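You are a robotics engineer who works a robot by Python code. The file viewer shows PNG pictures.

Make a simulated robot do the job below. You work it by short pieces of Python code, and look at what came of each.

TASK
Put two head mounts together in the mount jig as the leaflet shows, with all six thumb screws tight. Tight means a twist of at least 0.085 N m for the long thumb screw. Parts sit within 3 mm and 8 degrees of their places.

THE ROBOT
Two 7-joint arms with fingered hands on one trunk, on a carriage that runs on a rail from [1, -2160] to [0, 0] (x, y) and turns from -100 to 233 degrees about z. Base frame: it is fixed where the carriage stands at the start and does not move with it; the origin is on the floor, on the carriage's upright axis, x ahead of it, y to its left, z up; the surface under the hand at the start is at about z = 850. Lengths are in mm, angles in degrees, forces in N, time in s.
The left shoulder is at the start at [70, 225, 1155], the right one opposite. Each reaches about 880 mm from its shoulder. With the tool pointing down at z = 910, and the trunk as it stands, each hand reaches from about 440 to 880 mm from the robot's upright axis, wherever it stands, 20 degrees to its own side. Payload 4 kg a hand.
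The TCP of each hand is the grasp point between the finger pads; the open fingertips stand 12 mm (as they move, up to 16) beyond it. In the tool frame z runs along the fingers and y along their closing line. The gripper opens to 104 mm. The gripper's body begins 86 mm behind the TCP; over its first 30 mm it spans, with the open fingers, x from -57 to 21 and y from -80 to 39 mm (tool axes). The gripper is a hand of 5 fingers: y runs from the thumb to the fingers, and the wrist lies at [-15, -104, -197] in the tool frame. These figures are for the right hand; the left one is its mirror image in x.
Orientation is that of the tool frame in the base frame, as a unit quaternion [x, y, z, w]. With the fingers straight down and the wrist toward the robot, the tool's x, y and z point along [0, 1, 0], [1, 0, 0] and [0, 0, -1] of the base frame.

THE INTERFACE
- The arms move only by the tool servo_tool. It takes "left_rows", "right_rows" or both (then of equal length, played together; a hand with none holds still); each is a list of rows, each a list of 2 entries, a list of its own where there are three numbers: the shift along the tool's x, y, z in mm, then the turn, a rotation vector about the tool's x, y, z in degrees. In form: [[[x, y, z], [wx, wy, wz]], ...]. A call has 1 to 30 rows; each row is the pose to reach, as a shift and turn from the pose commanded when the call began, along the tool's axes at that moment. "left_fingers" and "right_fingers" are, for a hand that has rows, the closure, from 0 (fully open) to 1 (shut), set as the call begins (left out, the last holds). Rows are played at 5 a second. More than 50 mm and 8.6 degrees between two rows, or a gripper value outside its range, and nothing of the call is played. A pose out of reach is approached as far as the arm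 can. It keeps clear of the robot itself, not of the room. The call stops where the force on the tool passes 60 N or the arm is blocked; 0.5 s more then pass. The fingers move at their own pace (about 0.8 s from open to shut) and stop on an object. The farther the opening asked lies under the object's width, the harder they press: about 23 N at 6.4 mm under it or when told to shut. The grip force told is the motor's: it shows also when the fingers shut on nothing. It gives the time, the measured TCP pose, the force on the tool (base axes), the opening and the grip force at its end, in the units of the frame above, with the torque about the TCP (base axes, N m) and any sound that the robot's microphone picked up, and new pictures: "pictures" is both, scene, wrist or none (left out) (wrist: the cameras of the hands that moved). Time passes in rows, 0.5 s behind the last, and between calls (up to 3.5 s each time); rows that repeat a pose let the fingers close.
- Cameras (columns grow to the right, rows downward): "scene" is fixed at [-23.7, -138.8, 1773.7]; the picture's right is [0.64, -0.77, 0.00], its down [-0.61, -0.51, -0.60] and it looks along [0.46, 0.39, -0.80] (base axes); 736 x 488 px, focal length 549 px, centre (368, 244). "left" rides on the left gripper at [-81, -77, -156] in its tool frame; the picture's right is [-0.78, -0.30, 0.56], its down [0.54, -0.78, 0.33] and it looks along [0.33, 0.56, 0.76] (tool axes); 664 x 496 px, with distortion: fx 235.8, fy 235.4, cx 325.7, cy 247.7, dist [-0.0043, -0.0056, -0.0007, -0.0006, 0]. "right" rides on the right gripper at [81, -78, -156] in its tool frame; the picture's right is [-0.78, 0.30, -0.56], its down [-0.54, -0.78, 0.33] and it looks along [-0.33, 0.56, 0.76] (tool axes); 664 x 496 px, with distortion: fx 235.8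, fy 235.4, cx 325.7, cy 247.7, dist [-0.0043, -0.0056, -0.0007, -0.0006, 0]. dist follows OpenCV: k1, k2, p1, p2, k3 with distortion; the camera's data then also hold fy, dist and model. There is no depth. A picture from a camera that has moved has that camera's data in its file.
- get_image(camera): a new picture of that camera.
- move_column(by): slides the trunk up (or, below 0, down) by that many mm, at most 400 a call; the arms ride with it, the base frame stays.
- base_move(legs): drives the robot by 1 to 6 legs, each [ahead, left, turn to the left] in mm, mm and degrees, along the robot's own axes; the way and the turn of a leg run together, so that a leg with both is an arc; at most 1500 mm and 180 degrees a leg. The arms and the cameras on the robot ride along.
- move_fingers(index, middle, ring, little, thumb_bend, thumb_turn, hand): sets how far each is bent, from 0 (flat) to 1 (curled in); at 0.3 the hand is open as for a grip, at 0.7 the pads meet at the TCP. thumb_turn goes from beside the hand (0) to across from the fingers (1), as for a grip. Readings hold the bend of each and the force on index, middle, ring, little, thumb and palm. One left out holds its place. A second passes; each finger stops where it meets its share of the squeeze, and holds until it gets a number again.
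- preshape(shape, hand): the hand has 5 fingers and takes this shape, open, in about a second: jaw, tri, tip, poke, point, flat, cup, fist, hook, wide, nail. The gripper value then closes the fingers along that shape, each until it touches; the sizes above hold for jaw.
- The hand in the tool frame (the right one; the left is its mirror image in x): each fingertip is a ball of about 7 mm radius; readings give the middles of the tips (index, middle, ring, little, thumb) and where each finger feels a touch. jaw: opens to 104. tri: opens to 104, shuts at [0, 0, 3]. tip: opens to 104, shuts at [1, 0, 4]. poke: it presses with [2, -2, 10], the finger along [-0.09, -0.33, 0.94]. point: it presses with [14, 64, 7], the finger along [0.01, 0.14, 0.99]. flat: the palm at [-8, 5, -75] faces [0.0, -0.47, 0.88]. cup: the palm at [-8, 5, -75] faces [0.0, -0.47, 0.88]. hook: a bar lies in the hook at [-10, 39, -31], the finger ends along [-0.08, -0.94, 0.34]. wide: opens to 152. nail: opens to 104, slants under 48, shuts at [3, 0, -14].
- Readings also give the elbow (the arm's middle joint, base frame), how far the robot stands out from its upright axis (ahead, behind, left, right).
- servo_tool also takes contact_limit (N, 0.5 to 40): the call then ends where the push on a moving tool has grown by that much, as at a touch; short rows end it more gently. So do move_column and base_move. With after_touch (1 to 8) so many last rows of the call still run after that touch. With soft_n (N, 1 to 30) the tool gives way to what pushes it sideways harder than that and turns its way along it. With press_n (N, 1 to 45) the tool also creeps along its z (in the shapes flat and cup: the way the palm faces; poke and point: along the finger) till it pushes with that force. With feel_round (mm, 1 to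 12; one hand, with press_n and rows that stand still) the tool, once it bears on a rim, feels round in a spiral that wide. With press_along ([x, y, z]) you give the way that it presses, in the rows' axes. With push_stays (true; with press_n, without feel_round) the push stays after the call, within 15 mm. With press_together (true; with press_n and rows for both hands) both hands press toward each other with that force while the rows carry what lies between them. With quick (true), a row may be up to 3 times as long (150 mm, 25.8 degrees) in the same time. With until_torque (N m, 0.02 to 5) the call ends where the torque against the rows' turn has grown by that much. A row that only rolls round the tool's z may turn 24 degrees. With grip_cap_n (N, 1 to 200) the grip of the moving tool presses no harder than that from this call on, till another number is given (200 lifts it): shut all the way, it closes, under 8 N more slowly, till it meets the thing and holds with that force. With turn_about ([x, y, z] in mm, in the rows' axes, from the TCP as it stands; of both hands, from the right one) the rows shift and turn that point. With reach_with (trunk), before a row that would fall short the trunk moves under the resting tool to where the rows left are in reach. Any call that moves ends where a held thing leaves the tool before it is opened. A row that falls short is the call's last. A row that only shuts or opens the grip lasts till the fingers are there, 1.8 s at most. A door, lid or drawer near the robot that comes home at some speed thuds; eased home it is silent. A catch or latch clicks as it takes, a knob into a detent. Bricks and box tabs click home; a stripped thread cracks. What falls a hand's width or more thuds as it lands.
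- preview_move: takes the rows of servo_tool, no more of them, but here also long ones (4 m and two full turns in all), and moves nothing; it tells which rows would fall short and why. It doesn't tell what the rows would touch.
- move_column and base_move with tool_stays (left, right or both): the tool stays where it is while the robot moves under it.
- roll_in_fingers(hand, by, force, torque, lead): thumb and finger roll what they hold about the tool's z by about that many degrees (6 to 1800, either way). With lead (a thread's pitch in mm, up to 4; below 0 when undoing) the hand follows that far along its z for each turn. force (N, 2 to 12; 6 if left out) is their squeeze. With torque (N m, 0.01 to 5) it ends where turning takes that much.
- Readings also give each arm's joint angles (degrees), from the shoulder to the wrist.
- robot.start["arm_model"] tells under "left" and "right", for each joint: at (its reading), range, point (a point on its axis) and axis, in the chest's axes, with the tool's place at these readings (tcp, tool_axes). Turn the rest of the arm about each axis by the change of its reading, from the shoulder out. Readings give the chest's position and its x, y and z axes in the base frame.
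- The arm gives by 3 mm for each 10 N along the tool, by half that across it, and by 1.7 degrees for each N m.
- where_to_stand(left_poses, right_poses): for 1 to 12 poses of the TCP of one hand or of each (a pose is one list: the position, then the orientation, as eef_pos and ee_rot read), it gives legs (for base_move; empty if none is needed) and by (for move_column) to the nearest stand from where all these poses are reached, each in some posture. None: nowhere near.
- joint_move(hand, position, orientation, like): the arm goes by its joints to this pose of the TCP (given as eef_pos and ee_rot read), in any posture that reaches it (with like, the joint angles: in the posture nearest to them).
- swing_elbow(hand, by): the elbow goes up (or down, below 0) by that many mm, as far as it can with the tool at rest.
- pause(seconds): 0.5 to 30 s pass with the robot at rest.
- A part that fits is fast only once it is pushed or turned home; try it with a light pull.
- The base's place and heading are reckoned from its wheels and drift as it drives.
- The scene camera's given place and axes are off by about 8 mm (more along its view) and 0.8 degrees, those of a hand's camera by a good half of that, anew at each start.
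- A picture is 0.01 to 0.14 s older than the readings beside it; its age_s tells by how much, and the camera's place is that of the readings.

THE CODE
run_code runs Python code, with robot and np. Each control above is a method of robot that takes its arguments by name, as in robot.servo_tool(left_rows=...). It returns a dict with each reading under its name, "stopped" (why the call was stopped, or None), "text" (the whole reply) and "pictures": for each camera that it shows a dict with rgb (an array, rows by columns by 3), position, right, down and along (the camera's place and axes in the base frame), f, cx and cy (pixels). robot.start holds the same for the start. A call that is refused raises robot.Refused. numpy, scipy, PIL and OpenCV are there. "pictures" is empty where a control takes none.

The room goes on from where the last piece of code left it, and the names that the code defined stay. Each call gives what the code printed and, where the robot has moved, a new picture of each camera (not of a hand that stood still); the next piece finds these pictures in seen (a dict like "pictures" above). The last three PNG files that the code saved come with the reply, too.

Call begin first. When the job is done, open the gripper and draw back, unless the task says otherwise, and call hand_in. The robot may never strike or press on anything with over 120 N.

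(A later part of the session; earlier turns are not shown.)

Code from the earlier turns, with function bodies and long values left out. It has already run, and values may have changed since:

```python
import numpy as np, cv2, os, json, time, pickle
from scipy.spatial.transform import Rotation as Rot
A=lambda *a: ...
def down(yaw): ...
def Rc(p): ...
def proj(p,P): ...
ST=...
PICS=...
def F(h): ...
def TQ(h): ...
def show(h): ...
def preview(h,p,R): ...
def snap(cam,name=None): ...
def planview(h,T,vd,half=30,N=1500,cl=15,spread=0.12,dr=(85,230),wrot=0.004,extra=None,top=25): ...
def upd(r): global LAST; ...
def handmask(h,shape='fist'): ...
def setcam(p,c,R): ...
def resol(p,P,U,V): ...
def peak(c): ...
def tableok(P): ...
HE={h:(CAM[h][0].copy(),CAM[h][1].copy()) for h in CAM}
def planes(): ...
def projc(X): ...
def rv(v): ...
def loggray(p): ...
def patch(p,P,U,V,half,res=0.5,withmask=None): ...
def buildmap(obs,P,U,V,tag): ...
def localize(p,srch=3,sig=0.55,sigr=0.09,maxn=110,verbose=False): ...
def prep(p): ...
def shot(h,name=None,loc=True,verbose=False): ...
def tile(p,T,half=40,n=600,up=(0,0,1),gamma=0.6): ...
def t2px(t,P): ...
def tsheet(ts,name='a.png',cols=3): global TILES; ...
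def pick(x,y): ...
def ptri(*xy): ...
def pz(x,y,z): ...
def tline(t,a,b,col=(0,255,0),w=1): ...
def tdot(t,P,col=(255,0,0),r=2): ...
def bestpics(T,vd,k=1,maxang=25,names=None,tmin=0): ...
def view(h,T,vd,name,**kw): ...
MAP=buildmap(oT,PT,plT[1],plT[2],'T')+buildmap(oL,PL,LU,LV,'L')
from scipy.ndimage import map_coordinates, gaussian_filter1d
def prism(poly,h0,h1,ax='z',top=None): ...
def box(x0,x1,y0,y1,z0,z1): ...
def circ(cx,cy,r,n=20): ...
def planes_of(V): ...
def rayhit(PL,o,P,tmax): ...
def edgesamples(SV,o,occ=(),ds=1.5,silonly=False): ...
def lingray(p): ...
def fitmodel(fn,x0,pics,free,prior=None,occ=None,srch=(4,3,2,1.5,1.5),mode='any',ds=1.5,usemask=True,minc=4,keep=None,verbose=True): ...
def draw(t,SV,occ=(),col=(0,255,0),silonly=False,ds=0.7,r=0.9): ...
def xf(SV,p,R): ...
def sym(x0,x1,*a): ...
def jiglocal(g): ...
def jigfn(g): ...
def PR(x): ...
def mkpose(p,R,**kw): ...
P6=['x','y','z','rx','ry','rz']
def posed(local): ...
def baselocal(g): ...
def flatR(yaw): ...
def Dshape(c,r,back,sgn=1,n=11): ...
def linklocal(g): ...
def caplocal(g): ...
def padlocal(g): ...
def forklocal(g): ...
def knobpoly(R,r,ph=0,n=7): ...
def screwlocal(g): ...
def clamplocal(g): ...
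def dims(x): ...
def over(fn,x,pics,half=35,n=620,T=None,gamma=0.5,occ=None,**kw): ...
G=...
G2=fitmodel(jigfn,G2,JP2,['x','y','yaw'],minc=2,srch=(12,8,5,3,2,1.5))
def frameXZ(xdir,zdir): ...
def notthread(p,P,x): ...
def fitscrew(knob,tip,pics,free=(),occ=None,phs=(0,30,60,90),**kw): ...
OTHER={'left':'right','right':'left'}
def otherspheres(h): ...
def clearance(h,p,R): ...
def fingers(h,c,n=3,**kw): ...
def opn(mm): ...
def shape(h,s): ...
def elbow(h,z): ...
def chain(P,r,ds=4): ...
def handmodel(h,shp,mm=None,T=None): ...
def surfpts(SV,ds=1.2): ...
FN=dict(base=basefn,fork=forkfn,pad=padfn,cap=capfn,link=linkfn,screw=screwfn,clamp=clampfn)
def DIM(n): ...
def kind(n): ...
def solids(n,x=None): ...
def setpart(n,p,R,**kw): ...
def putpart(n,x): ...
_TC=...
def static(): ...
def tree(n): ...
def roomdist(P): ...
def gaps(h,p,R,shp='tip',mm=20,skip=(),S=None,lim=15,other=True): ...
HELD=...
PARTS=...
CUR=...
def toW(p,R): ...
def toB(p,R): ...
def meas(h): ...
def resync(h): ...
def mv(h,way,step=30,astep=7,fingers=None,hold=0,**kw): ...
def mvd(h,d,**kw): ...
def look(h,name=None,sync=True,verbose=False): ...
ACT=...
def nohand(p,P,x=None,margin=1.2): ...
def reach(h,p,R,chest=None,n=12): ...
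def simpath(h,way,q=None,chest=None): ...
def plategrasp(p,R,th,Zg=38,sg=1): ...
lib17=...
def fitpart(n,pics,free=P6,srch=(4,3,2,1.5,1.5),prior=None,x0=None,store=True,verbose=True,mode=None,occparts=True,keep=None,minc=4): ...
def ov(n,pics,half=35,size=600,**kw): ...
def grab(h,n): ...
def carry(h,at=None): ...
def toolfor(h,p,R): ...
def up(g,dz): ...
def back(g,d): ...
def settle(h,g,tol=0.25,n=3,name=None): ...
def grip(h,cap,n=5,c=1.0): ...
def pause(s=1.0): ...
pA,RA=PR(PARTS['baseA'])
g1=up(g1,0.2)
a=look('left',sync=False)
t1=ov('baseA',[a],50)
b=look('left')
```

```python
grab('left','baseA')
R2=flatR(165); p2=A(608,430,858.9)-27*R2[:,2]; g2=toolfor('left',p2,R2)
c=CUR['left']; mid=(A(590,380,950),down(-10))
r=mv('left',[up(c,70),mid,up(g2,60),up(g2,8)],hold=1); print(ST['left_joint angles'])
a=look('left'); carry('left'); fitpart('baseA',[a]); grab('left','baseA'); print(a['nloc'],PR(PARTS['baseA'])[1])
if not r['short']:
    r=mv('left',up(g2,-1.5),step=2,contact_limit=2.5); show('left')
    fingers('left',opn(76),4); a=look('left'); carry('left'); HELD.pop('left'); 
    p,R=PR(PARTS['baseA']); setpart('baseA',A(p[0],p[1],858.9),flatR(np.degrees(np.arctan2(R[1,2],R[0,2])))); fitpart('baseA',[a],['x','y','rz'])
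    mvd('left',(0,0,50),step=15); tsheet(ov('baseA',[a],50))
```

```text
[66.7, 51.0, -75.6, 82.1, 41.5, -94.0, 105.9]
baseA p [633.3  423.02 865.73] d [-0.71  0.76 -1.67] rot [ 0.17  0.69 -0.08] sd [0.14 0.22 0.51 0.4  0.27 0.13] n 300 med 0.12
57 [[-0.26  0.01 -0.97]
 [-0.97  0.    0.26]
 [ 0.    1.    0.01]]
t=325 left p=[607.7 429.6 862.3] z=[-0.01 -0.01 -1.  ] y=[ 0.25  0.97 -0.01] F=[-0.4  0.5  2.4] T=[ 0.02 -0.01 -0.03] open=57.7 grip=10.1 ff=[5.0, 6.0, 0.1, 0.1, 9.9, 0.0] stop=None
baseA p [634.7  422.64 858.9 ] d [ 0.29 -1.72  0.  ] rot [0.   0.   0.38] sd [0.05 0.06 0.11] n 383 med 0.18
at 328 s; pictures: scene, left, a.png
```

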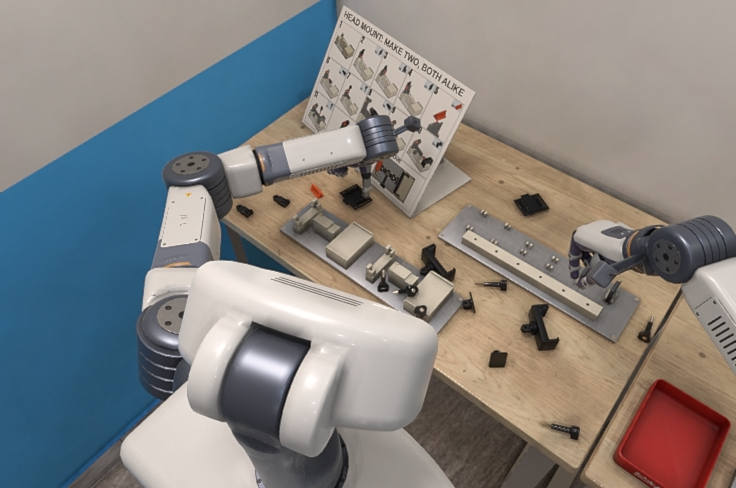

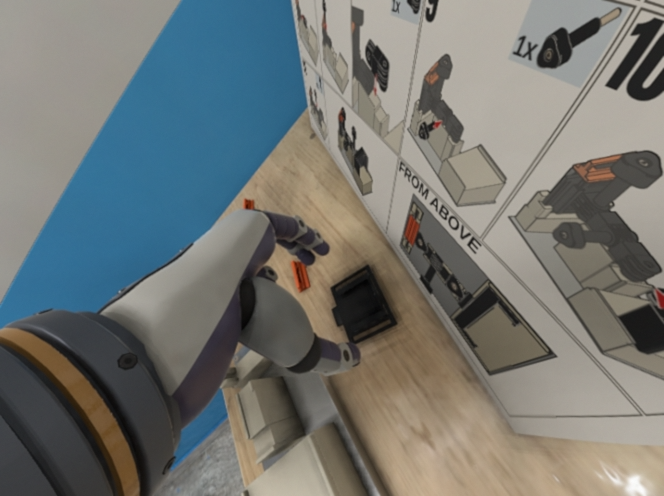

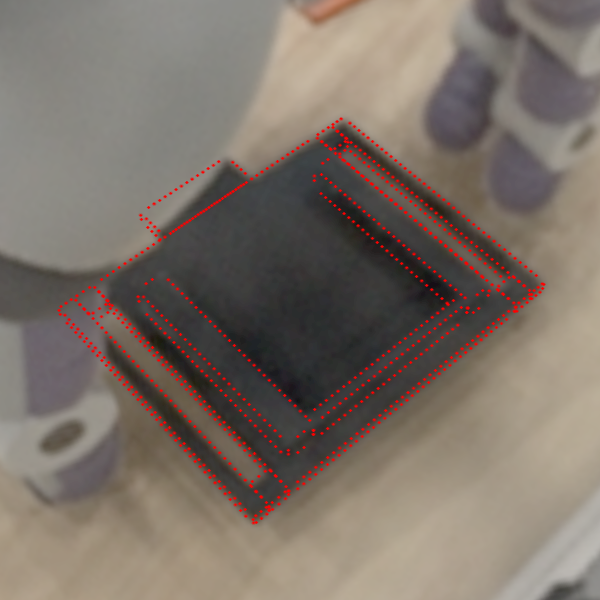

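```python
def plfn(g): return [box(g['x0'],g['x1'],g['y0'],g['y1'],850,862.1),box(g['a0'],g['a1'],g['b0'],g['b1'],850,g['c']),box(g['d0'],g['d1'],g['e0'],g['e1'],g['c'],g['f'])]
PLT=dict(x0=434,x1=535.5,y0=84,y1=494,a0=637,a1=757,b0=-182,b1=217,c=858,d0=647.5,d1=675.5,e0=-131,e1=170,f=880)
pics=[PICS[n] for n in ['jl0','jl1','jl2','jl3','sv2','sv3','sv5','sr0','sr1','sr2','sr3','sw3','su0','su1','su2','su5','sx2','sx5','cl4','cl5','cl6','cr7']]
PLT=fitmodel(plfn,PLT,pics,list(PLT),occ=jigfn(G)+jigfn(G2),srch=(10,6,4,3,2,1.5),ds=4)
lib18=r'''
def static(): return jigfn(G)+jigfn(G2)+plfn(PLT)
def edgeobs(p,sr):
    SV=static(); o=p['position']; occ=[V for n in PARTS for V in solids(n)]
    key='_es'
    if key not in p:
        I0,I1,T,nn,outer=edgesamples(SV,o,(),4.); W=np.concatenate(SV); P=W[I0]*(1-T)+W[I1]*T; E=W[I1]-W[I0]; L=np.linalg.norm(E,axis=1); E=E/L[:,None]
        uv=proj(p,P); ok=(L>11)&(uv[:,0]>6)&(uv[:,0]<657)&(uv[:,1]>6)&(uv[:,1]<489)&(np.linalg.norm(P-o,axis=1)<420)
        P,E,L=P[ok],E[ok],L[ok]
        if len(P):
            ok=nohand(p,P,margin=3)&(handmask(p['cam'])[uv[ok,1].astype(int),uv[ok,0].astype(int)]>0)&~rayhit([(N,d+1.5) for N,d in map(planes_of,occ)],o,P,1e9); P,E,L=P[ok],E[ok],L[ok]
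        p[key]=(P,E,L)
    P,E,L=p[key]
    if len(P)<10: return None
    uv=proj(p,P); tg=proj(p,P+0.1*E)-uv; tg/=np.linalg.norm(tg,axis=1)[:,None]+1e-9; n2=np.c_[-tg[:,1],tg[:,0]]
    s=np.arange(-sr-2,sr+2.01,0.25); ch=lingray(p).mean(2)
    pr=sum(map_coordinates(ch,[uv[:,1:]+s*n2[:,1:]+k*tg[:,1:],uv[:,:1]+s*n2[:,:1]+k*tg[:,:1]],order=1,mode='nearest') for k in(-1,0,1))/3
    g=abs(gaussian_filter1d(pr,2.4,axis=1,order=1)*4); sc_=g*np.exp(-0.5*(s/sr)**2)*(abs(s)<=sr)*((g>=np.roll(g,1,1))&(g>=np.roll(g,-1,1)))
    k=np.clip(sc_.argmax(1),1,len(s)-2); a=np.arange(len(k)); gm=g[a,k]; so=s[k]+0.25*np.clip(0.5*(g[a,k-1]-g[a,k+1])/np.minimum(g[a,k-1]-2*gm+g[a,k+1],-1e-6),-1,1)
    ok=(sc_.max(1)>0)&(gm>4)
    return P[ok],(uv+so[:,None]*n2)[ok],n2[ok],(np.minimum(gm/14,1)**0.5/np.sqrt(np.maximum(L/12,1)))[ok]/0.6
def patchobs(p,srch,maxn=110):
    P=np.array([m[0] for m in MAP]); uv=proj(p,P); hm=handmask(p['cam'],p.get('shape','fist'))
    hmT=hm*(cv2.erode(cv2.cvtColor(p['rgb'],cv2.COLOR_RGB2GRAY),np.ones((3,3),np.uint8))>45)
    U=np.array([m[1] for m in MAP]); V=np.array([m[2] for m in MAP]); rs,JJ=resol(p,P,U,V)
    ok=(uv[:,0]>10)&(uv[:,0]<654)&(uv[:,1]>10)&(uv[:,1]<486)&(rs>0.36)&(((p['position']-P)*np.cross(V,U)).sum(1)>0)
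    idx=np.where(ok)[0]; idx=idx[hm[uv[idx,1].astype(int),uv[idx,0].astype(int)]>0]
    if len(idx): idx=idx[nohand(p,P[idx],margin=6)&~rayhit([planes_of(V_) for V_ in static()],p['position'],P[idx],0.99)]
    idx=idx[np.argsort(-rs[idx]*np.random.default_rng(0).uniform(0.4,1,len(idx)))]; ob=[]
    for k in idx[:350]:
        Pk,Uk,Vk,T,tag=MAP[k]; w=patch(p,Pk,Uk,Vk,14+srch,withmask=hmT if tag=='T' else hm)
        if w is None: continue
        pk=peak(cv2.matchTemplate(w,T,cv2.TM_CCOEFF_NORMED))
        if pk is None or pk[1]<(0.62 if tag=='T' else 0.8): continue
        d=(pk[0]-int(srch/0.5))*0.5; Cv=np.linalg.inv(pk[2]/0.25/max(1-pk[1],0.04)*15)+np.eye(2)*(0.1/rs[k])**2
        ob.append((Pk,proj(p,Pk+d[0]*Uk+d[1]*Vk),np.linalg.cholesky(np.linalg.inv(JJ[k]@Cv@JJ[k].T)).T))
        if len(ob)>=maxn: break
    return ob
def localize(p,srch=3,sig=0.55,sigr=0.09,verbose=False,esr=(3,2,1.5)):
    ob=patchobs(p,srch); h=p['cam']; p.pop('_es',None)
    X=np.array([o[0] for o in ob]).reshape(-1,3); ouv=np.array([o[1] for o in ob]).reshape(-1,2); W=np.array([o[2] for o in ob]).reshape(-1,2,2)
    def cam(x):
        R=rv(np.radians(x[3:]))@p['fR']; return p['fp']+x[:3]+R@HE[h][0],R@HE[h][1]
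    x=np.r_[p['vp']-p['fp'],np.degrees(Rot.from_matrix(p['vR']@p['fR'].T).as_rotvec())]; ne=0
    for j,sr in enumerate((None,)+tuple(esr)):
        eo=edgeobs(p,sr) if sr else None; ne=0 if eo is None else len(eo[0])
        def ro(x):
            c,R=cam(x); return np.einsum('nij,nj->ni',W,projc((X-c)@R)-ouv), (np.zeros(0) if eo is None else ((projc((eo[0]-c)@R)-eo[1])*eo[2]).sum(1))
        for it in range(8 if j==0 else 4):
            r,re=ro(x); w=1/np.sqrt(1+(r**2).sum(1)/max(1.5,(20*0.5**it if j==0 else 0))**2); we=np.zeros(0) if eo is None else eo[3]/np.sqrt(1+(re/max(0.5,sr*0.5*0.6**it))**2)
            def f(x):
                a,b=ro(x); return np.r_[(a*w[:,None]).ravel(),b*we,x[:3]/sig,x[3:]/sigr]
            r0=f(x); J=np.array([(f(x+1e-4*e)-r0)/1e-4 for e in np.eye(6)]).T; x=x-np.linalg.solve(J.T@J,J.T@r0)
        setcam(p,*cam(x))
    p['vp']=p['fp']+x[:3]; p['vR']=rv(np.radians(x[3:]))@p['fR']; p['lsd']=np.sqrt(np.diag(np.linalg.inv(J.T@J)))[:3]; p['nloc']=(len(ob),ne)
    if verbose: print('loc',p['nloc'],'d',x,'sd',p['lsd'],'med',np.median(np.linalg.norm(r,axis=1)).round(2) if len(r) else None,np.median(abs(re)).round(2) if ne else None)
    return p
def sethands(p):
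    h=p['cam']; L=[]
    for o in('left','right'):
        S=handmodel(o,ST[o+'_shape'],T=ST[o+'_fingertips']); pp,RR=(p['vp'],p['vR']) if o==h else (ACT[o] if o in ACT and np.linalg.norm(ACT[o][0]-meas(o)[0])<2 and Rot.from_matrix(ACT[o][1]@meas(o)[1].T).magnitude()<0.01 else meas(o))
        if o==h: S=S[S[:,2]>-140]
        L.append(np.c_[pp+S[:,:3]@RR.T,S[:,3]])
    p['hands']=np.concatenate(L)
def look(h,name=None,sync=True,verbose=False,**kw):
    p=prep(snap(h,name)); sethands(p); localize(p,verbose=verbose,**kw); sethands(p); ACT[h]=(p['vp'].copy(),p['vR'].copy())
    if sync: CUR[h]=(p['vp'].copy(),p['vR'].copy())
    return p
def view(h,T,vd,name=None,**kw):
    v=planview(h,T,vd,**kw)
    if v is None: print('no view',name); return None
    r=mv(h,[(v['pm'],v['Rm']),(v['p'],v['R'])],step=35,astep=8,hold=2)
    a=look(h,name); a['T']=A(T)
    print('view',h,'res %.2f'%v['res'],'err %.1f'%np.linalg.norm(a['vp']-v['p']),'nloc',a['nloc'],a['lsd'],'q',A(ST[h+'_joint angles']).round())
    return a
'''
open('/workdir/lib18.py','w').write(lib18); exec(lib18); _TC.clear()
for n in ('jl1','jl2','sr0','sr1','cl3'):
    p=dict(PICS[n]); old=p['vp'].copy(); t0=time.time(); localize(prep(p),verbose=True); print(n,p['vp']-old,round(time.time()-t0,1))
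pA,RA=PR(PARTS['baseA']); g3=plategrasp(pA,RA,35)
print(gaps('left',*g3,'tip',78,['baseA']),simpath('left',[(A(570,420,980),down(0)),up(g3,70),up(g3,20)]))
mv('left',[(A(570,420,980),down(0)),up(g3,70)]); shape('left','tip'); fingers('left',opn(76)); print(ST['left_joint angles'],ST['left_elbow'])
mv('left',up(g3,14),step=15,hold=1); a=settle('left',up(g3,14)); fitpart('baseA',[a],['x','y','rz']); print(a['vp']+a['tips']@a['vR'].T); tsheet(ov('baseA',[a],50))
```

```text
x0=433.63(0.02) x1=536.54(0.02) y0=85.32(0.04) y1=494.32(0.04) a0=635.22(0.02) a1=755.07(0.05) b0=-180.07(0.03) b1=219.77(0.04) c=857.40(0.03) d0=649.21(0.02) d1=673.45(0.02) e0=-130.34(0.06) e1=170.30(0.05) f=879.79(0.03) | n 8007 med 0.21
loc (110, 222) d [-0.34 -0.3   1.23 -0.06 -0.05  0.04] sd [0.02 0.03 0.03] med 0.46 0.39
jl1 [ 0.01 -0.   -0.  ] 0.6
loc (110, 207) d [-0.84 -0.33  0.22 -0.07  0.01 -0.03] sd [0.04 0.04 0.04] med 0.64 0.31
jl2 [-0.05 -0.13  0.07] 0.7
loc (110, 691) d [-0.39  1.27 -0.88 -0.18  0.08  0.02] sd [0.06 0.05 0.04] med 0.57 0.24
sr0 [0.06 0.06 0.08] 0.7
loc (108, 880) d [ 0.21  0.15  1.17 -0.07  0.01 -0.  ] sd [0.05 0.05 0.06] med 0.66 0.18
sr1 [ 0.15 -0.01  0.01] 0.7
loc (110, 1024) d [-0.19 -0.82  0.66 -0.06 -0.05  0.08] sd [0.08 0.08 0.05] med 0.5 0.31
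cl3 [-0.23  0.14  0.1 ] 0.7
{'room': (1.1, [0, -47, 3])} (np.float64(0.001), 21, array([  57.,   64.,  -64.,   64.,  130.,  -69., -134.]), array([ 212.,  523., 1112.]))
[61.3, 66.9, -63.8, 67.3, 128.8, -71.1, -129.1] [206.4, 528.8, 1131.2]
settled left err [-0.43 -0.25 -0.24] 0.31 deg nloc (17, 639)
baseA p [634.26 422.71 858.9 ] d [-0.43  0.07  0.  ] rot [0.   0.   0.17] sd [0.1  0.11 0.18] n 302 med 0.32
[[587.17 388.34 872.59]
 [578.61 441.48 919.77]
 [586.45 441.49 936.58]
 [591.55 441.59 947.4 ]
 [609.11 476.87 873.24]]
at 339 s; pictures: scene, left, a.png
```

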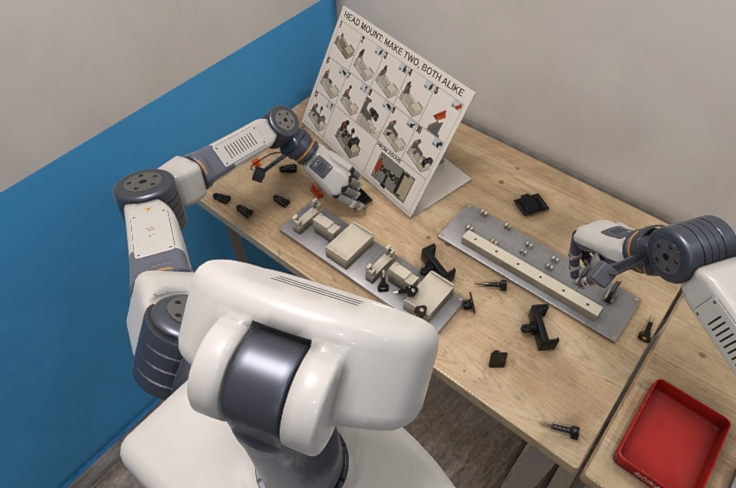

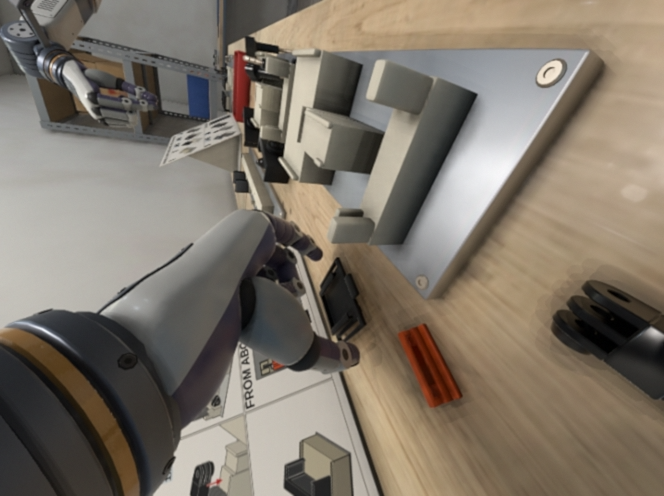

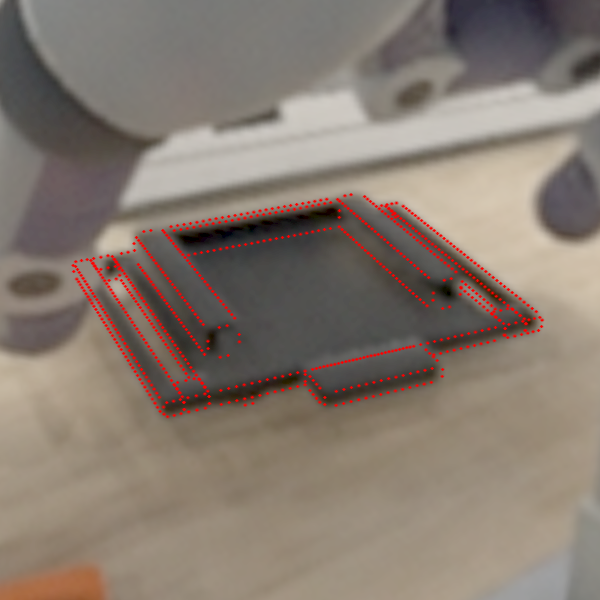

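```python
pA,RA=PR(PARTS['baseA']); g3=up(plategrasp(pA,RA,35),0.2)
r=mv('left',g3,step=4,contact_limit=3,hold=1); a=look('left'); print(a['vp']-g3[0],a['nloc'],F('left'))
print(a['vp']+a['tips'][[0,4]]@a['vR'].T)
grip('left',12); a=look('left',sync=False); fitpart('baseA',[a]); grab('left','baseA'); t1=ov('baseA',[a],50)
mvd('left',(0,0,25),step=5,hold=1); show('left'); b=look('left'); carry('left'); fitpart('baseA',[b]); tsheet(t1+ov('baseA',[b],50))
```

```text
[-0.16  0.3   0.82] (12, 572) [ 0.6  0.1 -0.3]
[[586.16 388.37 859.01]
 [608.06 476.9  860.4 ]]
grip left open 58.3 force 12.1 [11.7, 0.0, 0.0, 0.0, 11.8, 0.1] tips [-0.6, 33.3, 4.5] [-0.1, -38.6, 3.0] F [ 0.2 -0.3 -0.1]
baseA p [636.71 421.01 856.81] d [ 2.45 -1.7  -2.09] rot [-0.07  0.73 -0.81] sd [0.73 0.63 0.36 0.22 0.22 0.28] n 156 med 0.13
t=343 left p=[594.3 430.9 886.8] z=[ 0.56 -0.14 -0.82] y=[-0.25 -0.97 -0.  ] F=[ 0.3 -0.2 -1.2] T=[-0.03  0.    0.03] open=58.3 grip=12.1 ff=[11.8, 0.0, 0.0, 0.0, 11.7, 0.0] stop=None
baseA p [636.14 420.98 881.62] d [0.16 0.68 0.22] rot [0.35 1.46 0.19] sd [0.68 0.61 0.35 0.21 0.2  0.28] n 155 med 0.08
at 343 s; pictures: scene, left, a.png
```

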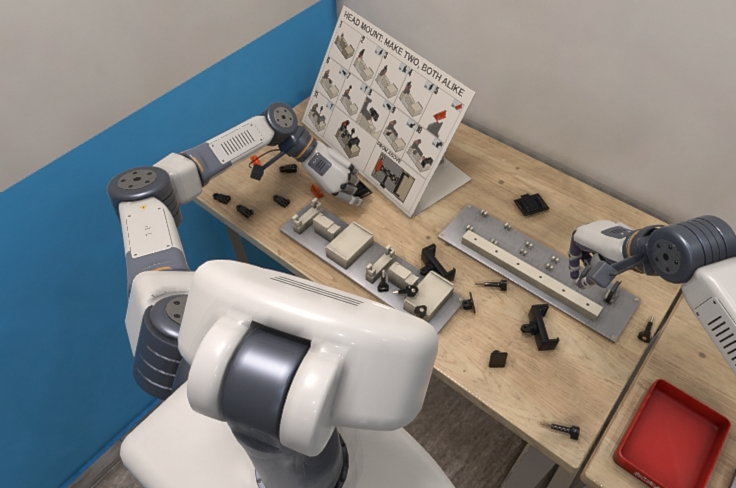

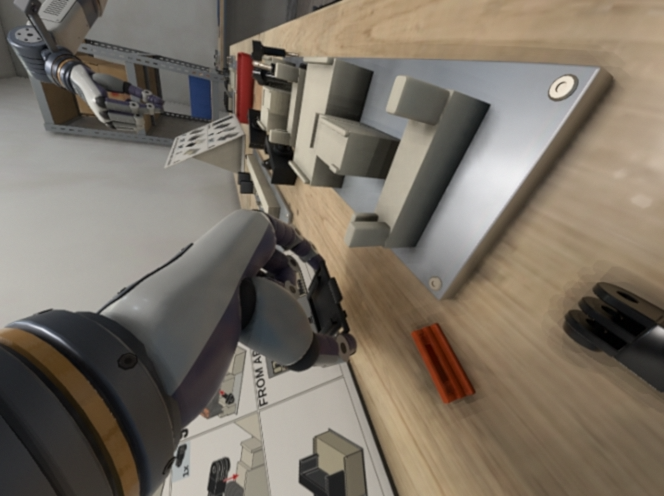

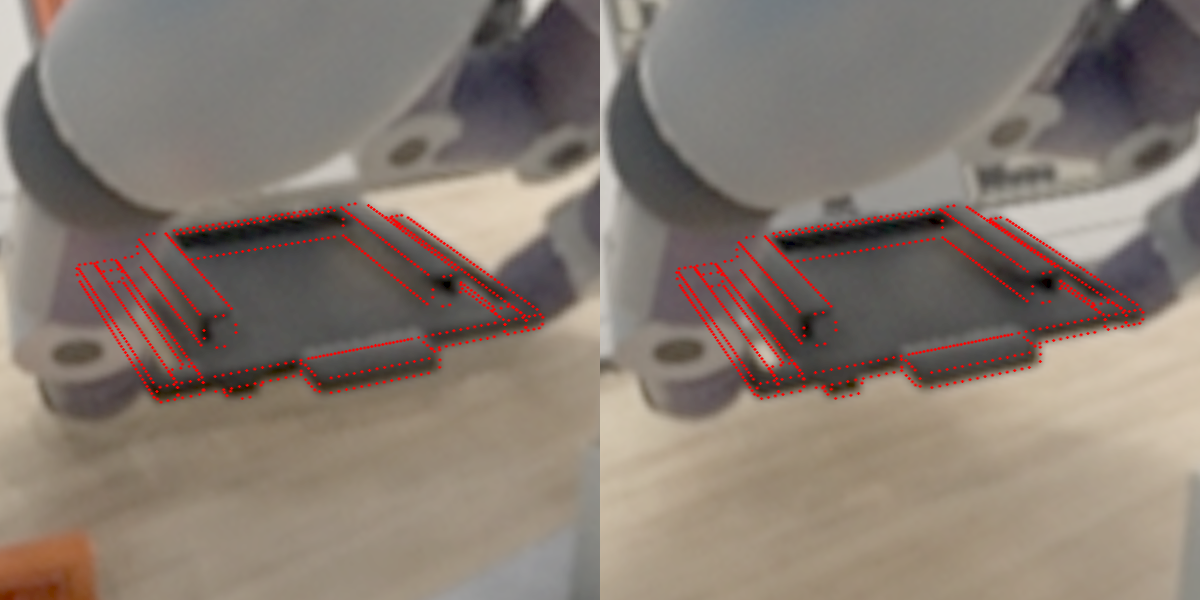

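```python
HELD['left']=('baseA',g3[1].T@(pA-g3[0]),g3[1].T@RA)
JL=A(G['x'],G['y'],0); JR=A(G2['x'],G2['y'],0); I3=np.eye(3)
gj=toolfor('left',JL+A(0,0,885.6),I3)
way=[up(CUR['left'],80),up(gj,70),up(gj,35)]; print(simpath('left',way))
r=mv('left',way,hold=1); print(ST['left_joint angles'],ST['left_elbow']); a=look('left'); carry('left')
shape('right','fist'); resync('right')
mv('right',(A(520,130,1050),down(80)))
b=view('right',JL+A(0,0,930),(0.1,-1,0.45),half=45,N=4000,dr=(120,280),top=80,spread=0.2)
if b is not None:
    fitpart('baseA',[a,b],srch=(6,4,3,2,1.5,1.5)); tsheet(ov('baseA',[a,b],55,800))
```

```text
(np.float64(0.03), 3, array([ 124.,   92., -144.,   84.,  161.,  -50.,  -27.]), array([  80.,  564., 1181.]))
[49.2, 89.0, -71.6, 81.0, 164.8, -51.1, -30.1] [94.8, 566.5, 1181.4]
view right res 1.46 err 2.8 nloc (110, 657) [0.04 0.03 0.07] q [ 82.  -8. -93.  60.  65. -36.  27.]
baseA p [484.68 454.96 919.95] d [-0.39 -0.52 -0.98] rot [-0.37  0.1   0.05] sd [0.04 0.08 0.05 0.13 0.09 0.13] n 438 med 0.28
at 355 s; pictures: scene, right, left, a.png
```

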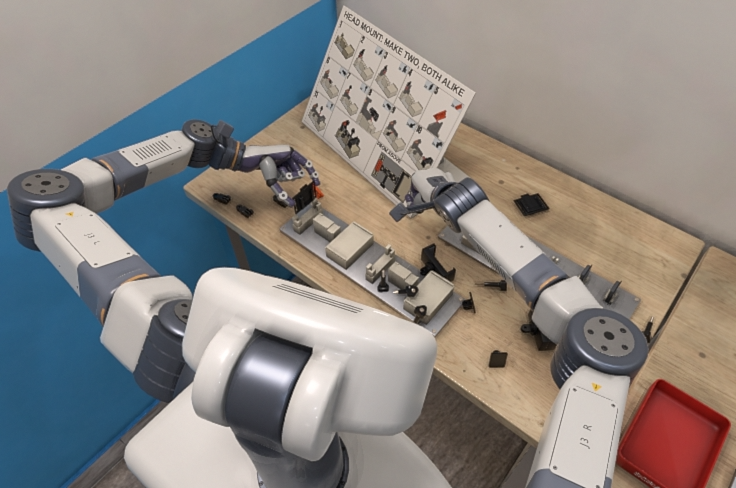

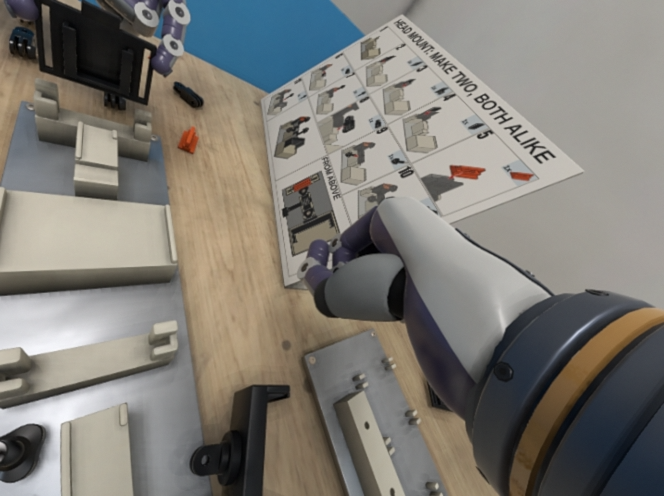

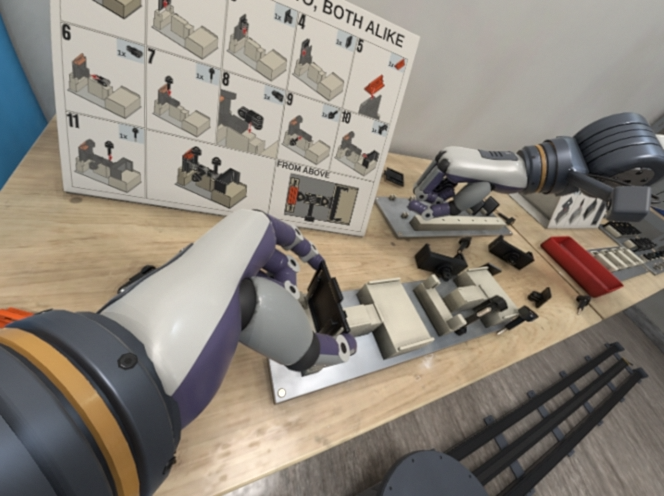

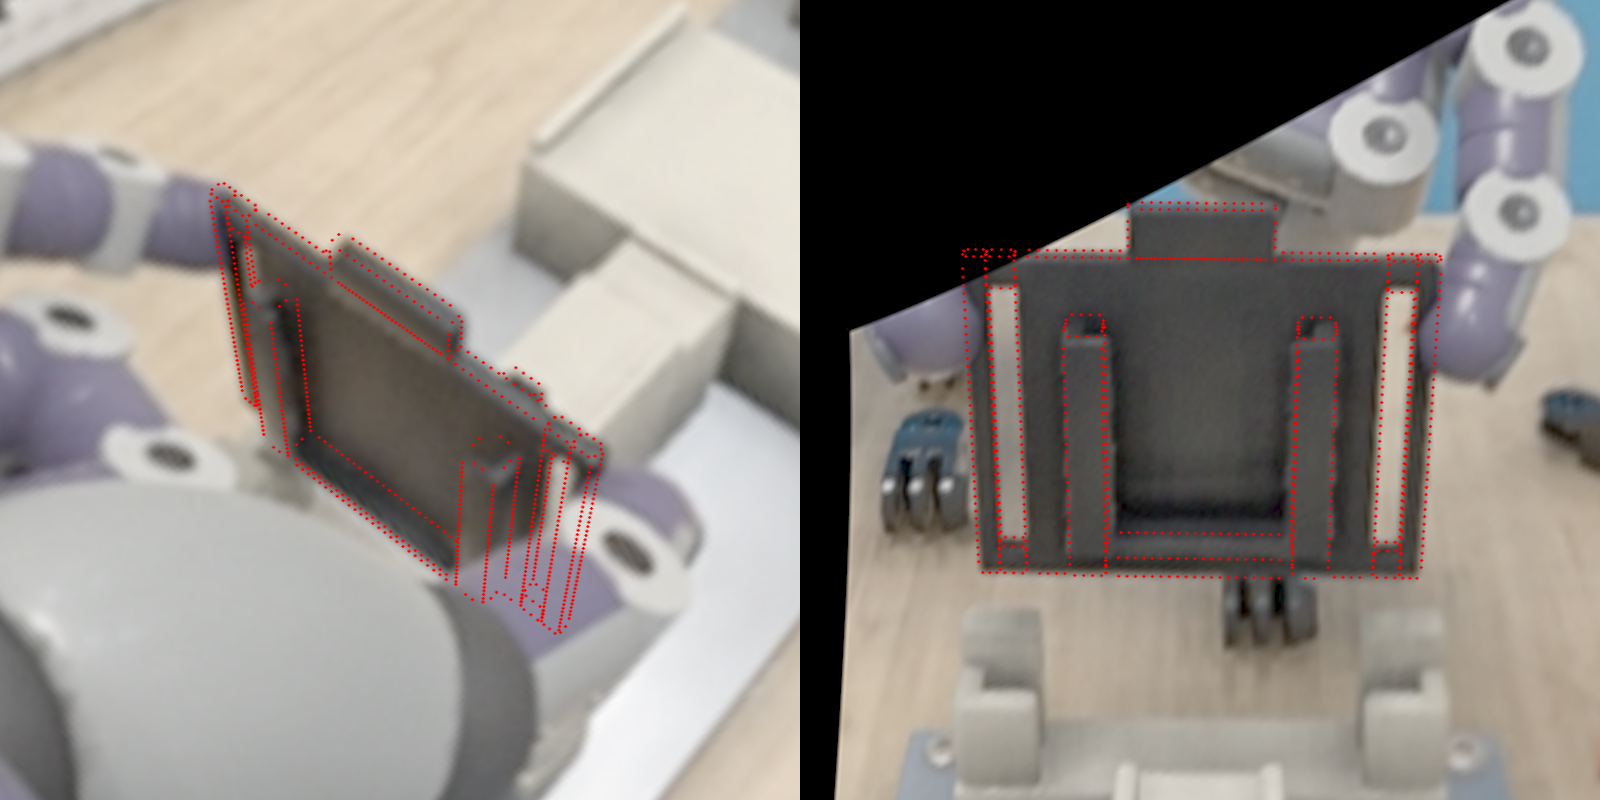

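```python
lib19=r'''
def rvd(R): return np.degrees(Rot.from_matrix(R).as_rotvec())
def track(h,both=True,sync=True,verbose=False,**kw):
    n=HELD[h][0]; a=look(h,sync=sync); carry(h,ACT[h]); pics=[a]
    if both: pics.append(look(OTHER[h],sync=False))
    x=fitpart(n,pics,verbose=verbose,**kw); p,R=PR(PARTS[n]); pt,Rt=ACT[h]; HELD[h]=(n,Rt.T@(p-pt),Rt.T@R)
    global TR; TR=pics; PARTS[n]['_q']=(x['_n'],x['_med'],A(list(x['_sd'].values())))
    return p,R
def align(h,p,R,tol=0.25,rtol=0.5,n=4,axes=(1,1,1),rot=True,**kw):
    for i in range(n+1):
        q,Q=track(h,**kw); e=(A(p)-q)*A(axes); er=rvd(R@Q.T); qq=PARTS[HELD[h][0]]['_q']
        print(' align err',e,'rot',er,'n',qq[0],'med %.2f'%qq[1],'sd',qq[2][:3])
        if i==n or (abs(e).max()<tol and (not rot or abs(er).max()<rtol)): break
        r=mv(h,toolfor(h,q+e,R if rot else Q),step=8,astep=3,hold=1)
        if r['stopped'] or r['short']: break
    return q,Q
def push(h,d,limit=3,step=1.5,**kw):
    f0=F(h); p0=CUR[h][0].copy(); r=mv(h,CUR[h][0]+A(d),step=step,contact_limit=float(limit),**kw)
    print(' push moved',meas(h)[0]-p0,'F',F(h),'T',TQ(h),'stop',r['stopped'],'open',ST[h+'_opening']); return r
def mvkeep(h,d,**kw):
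    r=mv(h,CUR[h][0]+A(d),hold=2,**kw); print(' F',F(h),'T',TQ(h),'lag',meas(h)[0]-CUR[h][0],r['stopped']); return r
'''
open('/workdir/lib19.py','w').write(lib19); exec(lib19)
grab('left','baseA'); elbow('left',1075); print(ST['left_joint angles'],ST['left_elbow']); resync('left')
align('left',JL+A(0,0,912),I3)
tsheet(ov('baseA',TR,55,800))
```

```text
[131.9, 93.3, -143.9, 84.0, 153.8, -54.1, -18.1] [73.2, 564.8, 1131.3]
 align err [ 0.68 -0.66 -7.83] rot [-0.14  0.36  0.17] n 439 med 0.17 sd [0.04 0.08 0.05]
 align err [-1.42  0.38  0.2 ] rot [ 0.52  0.08 -0.35] n 456 med 0.14 sd [0.04 0.08 0.04]
 align err [ 0.38 -0.49 -0.65] rot [-0.33  0.14  0.28] n 459 med 0.17 sd [0.04 0.08 0.04]
 align err [ 0.56  0.17 -0.39] rot [-0.11 -0.01  0.27] n 453 med 0.18 sd [0.04 0.08 0.04]
 align err [-0.6   0.35  0.29] rot [ 0.29 -0.51 -0.42] n 475 med 0.15 sd [0.04 0.08 0.04]
at 360 s; pictures: scene, left, a.png
```

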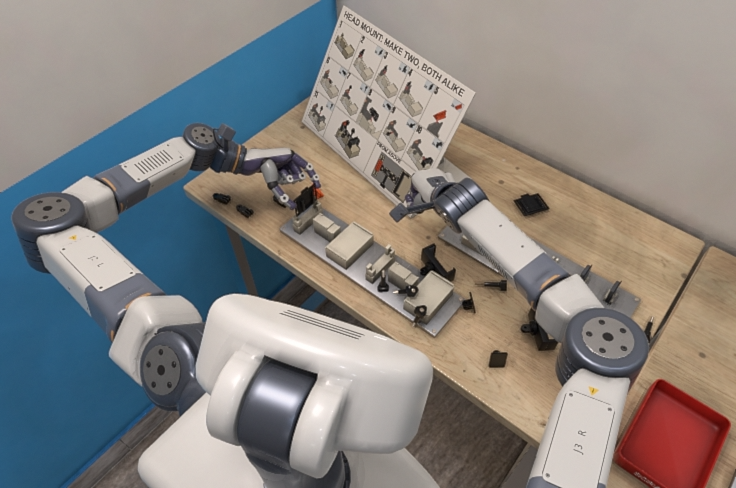

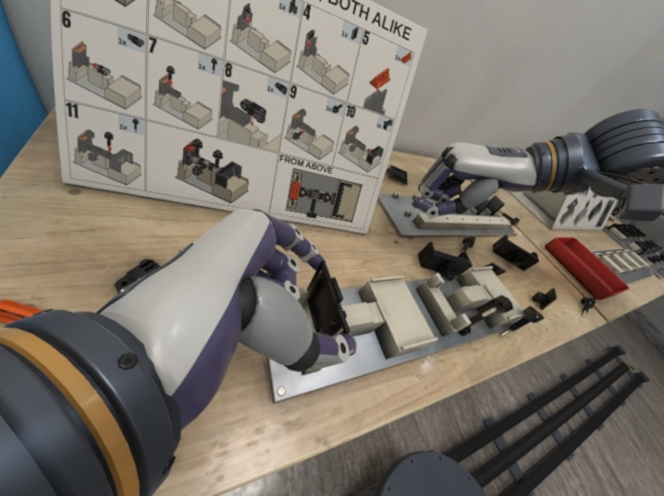

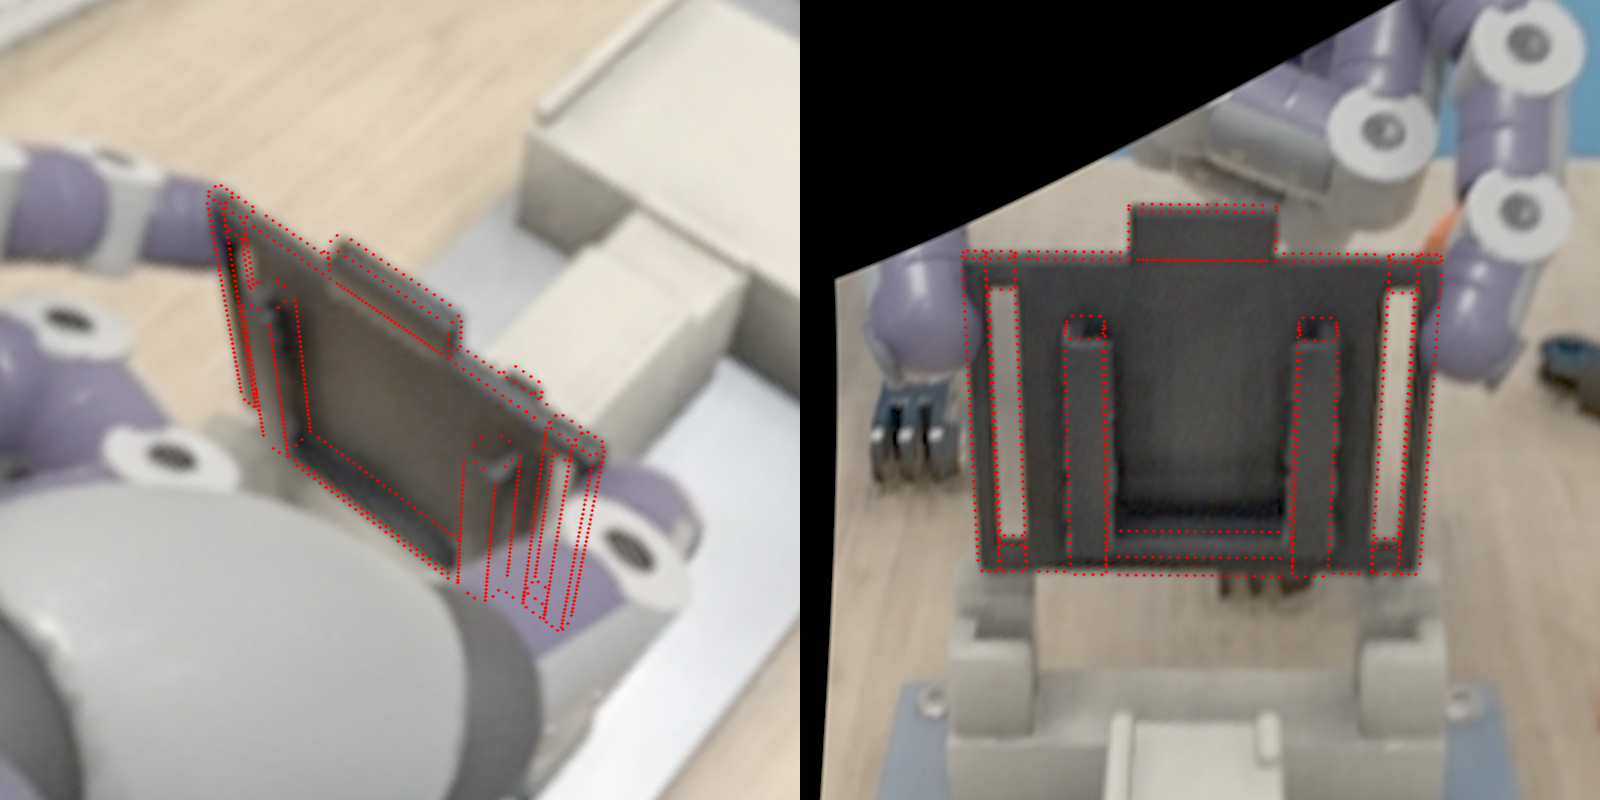

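```python
ref=look('left'); p0,Ra=CUR['left']
def rep(tag):
    a=look('left',sync=False); print(tag,'act',a['vp']-p0,rvd(a['vR']@Ra.T),'cmd',CUR['left'][0]-p0,A(ST['left_joint angles']))
for i in range(2): mvd('left',(0,0,0),hold=2); rep('hold')
for d in [(0.4,0,0)]*4+[(-0.4,0,0)]*5+[(0,0,-0.5)]*4: mvd('left',d,hold=1); rep(str(d))
```

```text
hold act [ 0.01  0.12 -0.35] [ 0.01  0.02 -0.03] cmd [0. 0. 0.] [ 130.6   92.3 -144.9   83.6  155.9  -52.9  -19.5]
hold act [ 0.02  0.09 -0.3 ] [ 0.02  0.02 -0.02] cmd [0. 0. 0.] [ 130.6   92.3 -144.9   83.6  155.9  -52.9  -19.5]
(0.4, 0, 0) act [ 0.02  0.09 -0.29] [ 0.01  0.02 -0.02] cmd [0.4 0.  0. ] [ 130.6   92.3 -144.9   83.6  155.9  -52.9  -19.5]
(0.4, 0, 0) act [ 0.01  0.08 -0.3 ] [ 0.02  0.03 -0.02] cmd [0.8 0.  0. ] [ 130.6   92.3 -144.9   83.6  155.9  -52.9  -19.5]
(0.4, 0, 0) act [ 0.31 -0.07 -0.16] [0.01 0.04 0.01] cmd [1.2 0.  0. ] [ 130.6   92.2 -145.    83.7  156.1  -52.8  -19.6]
(0.4, 0, 0) act [ 0.88 -0.44 -0.28] [ 0.02  0.02 -0.02] cmd [1.6 0.  0. ] [ 130.5   91.9 -145.1   83.4  156.5  -52.8  -19.9]
(-0.4, 0, 0) act [ 1.38 -0.01 -0.46] [ 0.03  0.03 -0.03] cmd [1.2 0.  0. ] [ 130.5   91.9 -145.1   83.4  156.5  -52.8  -19.9]
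(-0.4, 0, 0) act [ 0.07 -0.02 -0.52] [-0.01  0.08  0.03] cmd [0.8 0.  0. ] [ 130.5   92.3 -144.9   83.6  156.   -52.9  -19.6]
(-0.4, 0, 0) act [ 0.07 -0.03 -0.41] [ 0.02  0.05 -0.  ] cmd [0.4 0.  0. ] [ 130.5   92.3 -144.9   83.6  156.   -52.9  -19.6]
(-0.4, 0, 0) act [ 0.09 -0.   -0.43] [ 0.03  0.05 -0.  ] cmd [0. 0. 0.] [ 130.5   92.3 -144.9   83.6  156.   -52.9  -19.6]
(-0.4, 0, 0) act [-0.85  0.06 -0.67] [ 0.05  0.07 -0.01] cmd [-0.4  0.   0. ] [ 130.5   92.7 -144.6   83.8  155.5  -53.   -19.3]
(0, 0, -0.5) act [-1.19  0.03 -0.48] [ 0.04  0.04 -0.02] cmd [-0.4  0.  -0.5] [ 130.6   92.7 -144.6   83.8  155.5  -53.   -19.3]
(0, 0, -0.5) act [-1.24  0.12 -0.53] [ 0.03  0.04 -0.  ] cmd [-0.4  0.  -1. ] [ 130.6   92.7 -144.6   83.8  155.5  -53.   -19.3]
(0, 0, -0.5) act [-1.31  0.03 -1.51] [ 0.02  0.04 -0.01] cmd [-0.4  0.  -1.5] [ 130.4   92.6 -144.8   83.7  155.8  -52.9  -19.6]
(0, 0, -0.5) act [-1.23  0.15 -1.55] [ 0.04  0.06 -0.01] cmd [-0.4  0.  -2. ] [ 130.4   92.6 -144.7   83.7  155.8  -52.9  -19.6]
at 368 s; pictures: scene
```

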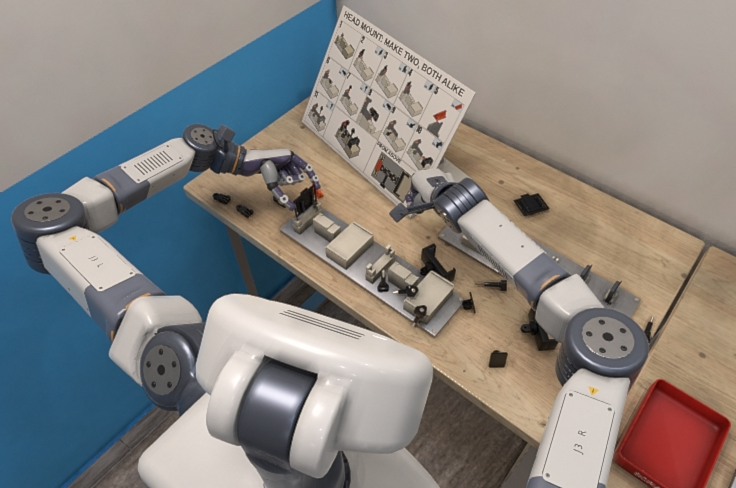

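```python
lib20=r'''
def align(h,p,R,tol=0.3,rtol=0.7,n=5,axes=(1,1,1),rot=True,ztol=None,**kw):
    tv=np.full(3,float(tol))
    if ztol is not None: tv=A(ztol)
    for i in range(n+1):
        q,Q=track(h,**kw); e=(A(p)-q)*A(axes); er=rvd(R@Q.T); qq=PARTS[HELD[h][0]]['_q']
        done=i==n or ((abs(e)<tv).all() and (not rot or abs(er).max()<rtol))
        if i==0 or done: print(' align',i,'err',e,'rot',er,'n',qq[0],'med %.2f'%qq[1],'sd',qq[2][:3])
        if done: break
        e=np.where(abs(e)>1.5,e,0.6*e); er=np.where(abs(er)>1.5,er,np.where(abs(er)>rtol*0.7,0.6*er,0))*rot
        r=mv(h,toolfor(h,q+e,rv(np.radians(er))@Q),step=8,astep=3,hold=2)
        if r['stopped'] or r['short']: break
    return q,Q
def where(h,p,R,**kw):
    q,Q=track(h,sync=False,**kw); qq=PARTS[HELD[h][0]]['_q']; print(' part-goal',q-A(p),'rot',rvd(Q@R.T),'n',qq[0],'med %.2f'%qq[1],'F',F(h),'cmd-act',CUR[h][0]-ACT[h][0]); return q,Q
'''
open('/workdir/lib20.py','w').write(lib20); exec(lib20)
goalA=JL+A(0,0,885.6)
align('left',JL+A(0,0,909.5),I3,ztol=(0.35,0.35,1))
r=push('left',(0,0,-7),4); where('left',goalA,I3)
if not r['stopped']:
    align('left',goalA,I3,axes=(1,1,0),tol=0.4,n=2)
    r=push('left',(0,0,-8),4); where('left',goalA,I3)
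tsheet(ov('baseA',TR,55,800))
```

```text
align 0 err [ 1.07  0.47 -0.8 ] rot [ 0.36 -0.92 -0.79] n 455 med 0.16 sd [0.04 0.08 0.04]
 align 2 err [-0.27 -0.21  0.29] rot [ 0.45 -0.13 -0.2 ] n 465 med 0.13 sd [0.04 0.08 0.04]
 push moved [ 0.76  0.21 -6.74] F [ 0.7 -0.2  0. ] T [ 0.   -0.02 -0.01] stop None open 57.6
 part-goal [ 0.25 -0.06 17.16] rot [-1.15 -0.14 -0.21] n 455 med 0.18 F [ 0.7 -0.2  0. ] cmd-act [ 0.22  0.14 -0.64]
 align 0 err [-0.24  0.06 -0.  ] rot [1.16 0.14 0.2 ] n 453 med 0.17 sd [0.04 0.09 0.05]
 align 2 err [ 0.17 -0.05 -0.  ] rot [-0.13  0.25  0.29] n 449 med 0.17 sd [0.04 0.09 0.05]
 push moved [ 0.43 -0.38 -7.52] F [-0.2 -0.2  1.1] T [ 0.    0.01 -0.02] stop None open 57.6
 part-goal [0.09 0.17 9.83] rot [ 0.33 -0.27 -0.36] n 434 med 0.16 F [-0.2 -0.2  1.1] cmd-act [-0.24  0.16 -1.48]
at 374 s; pictures: scene, left, a.png
```

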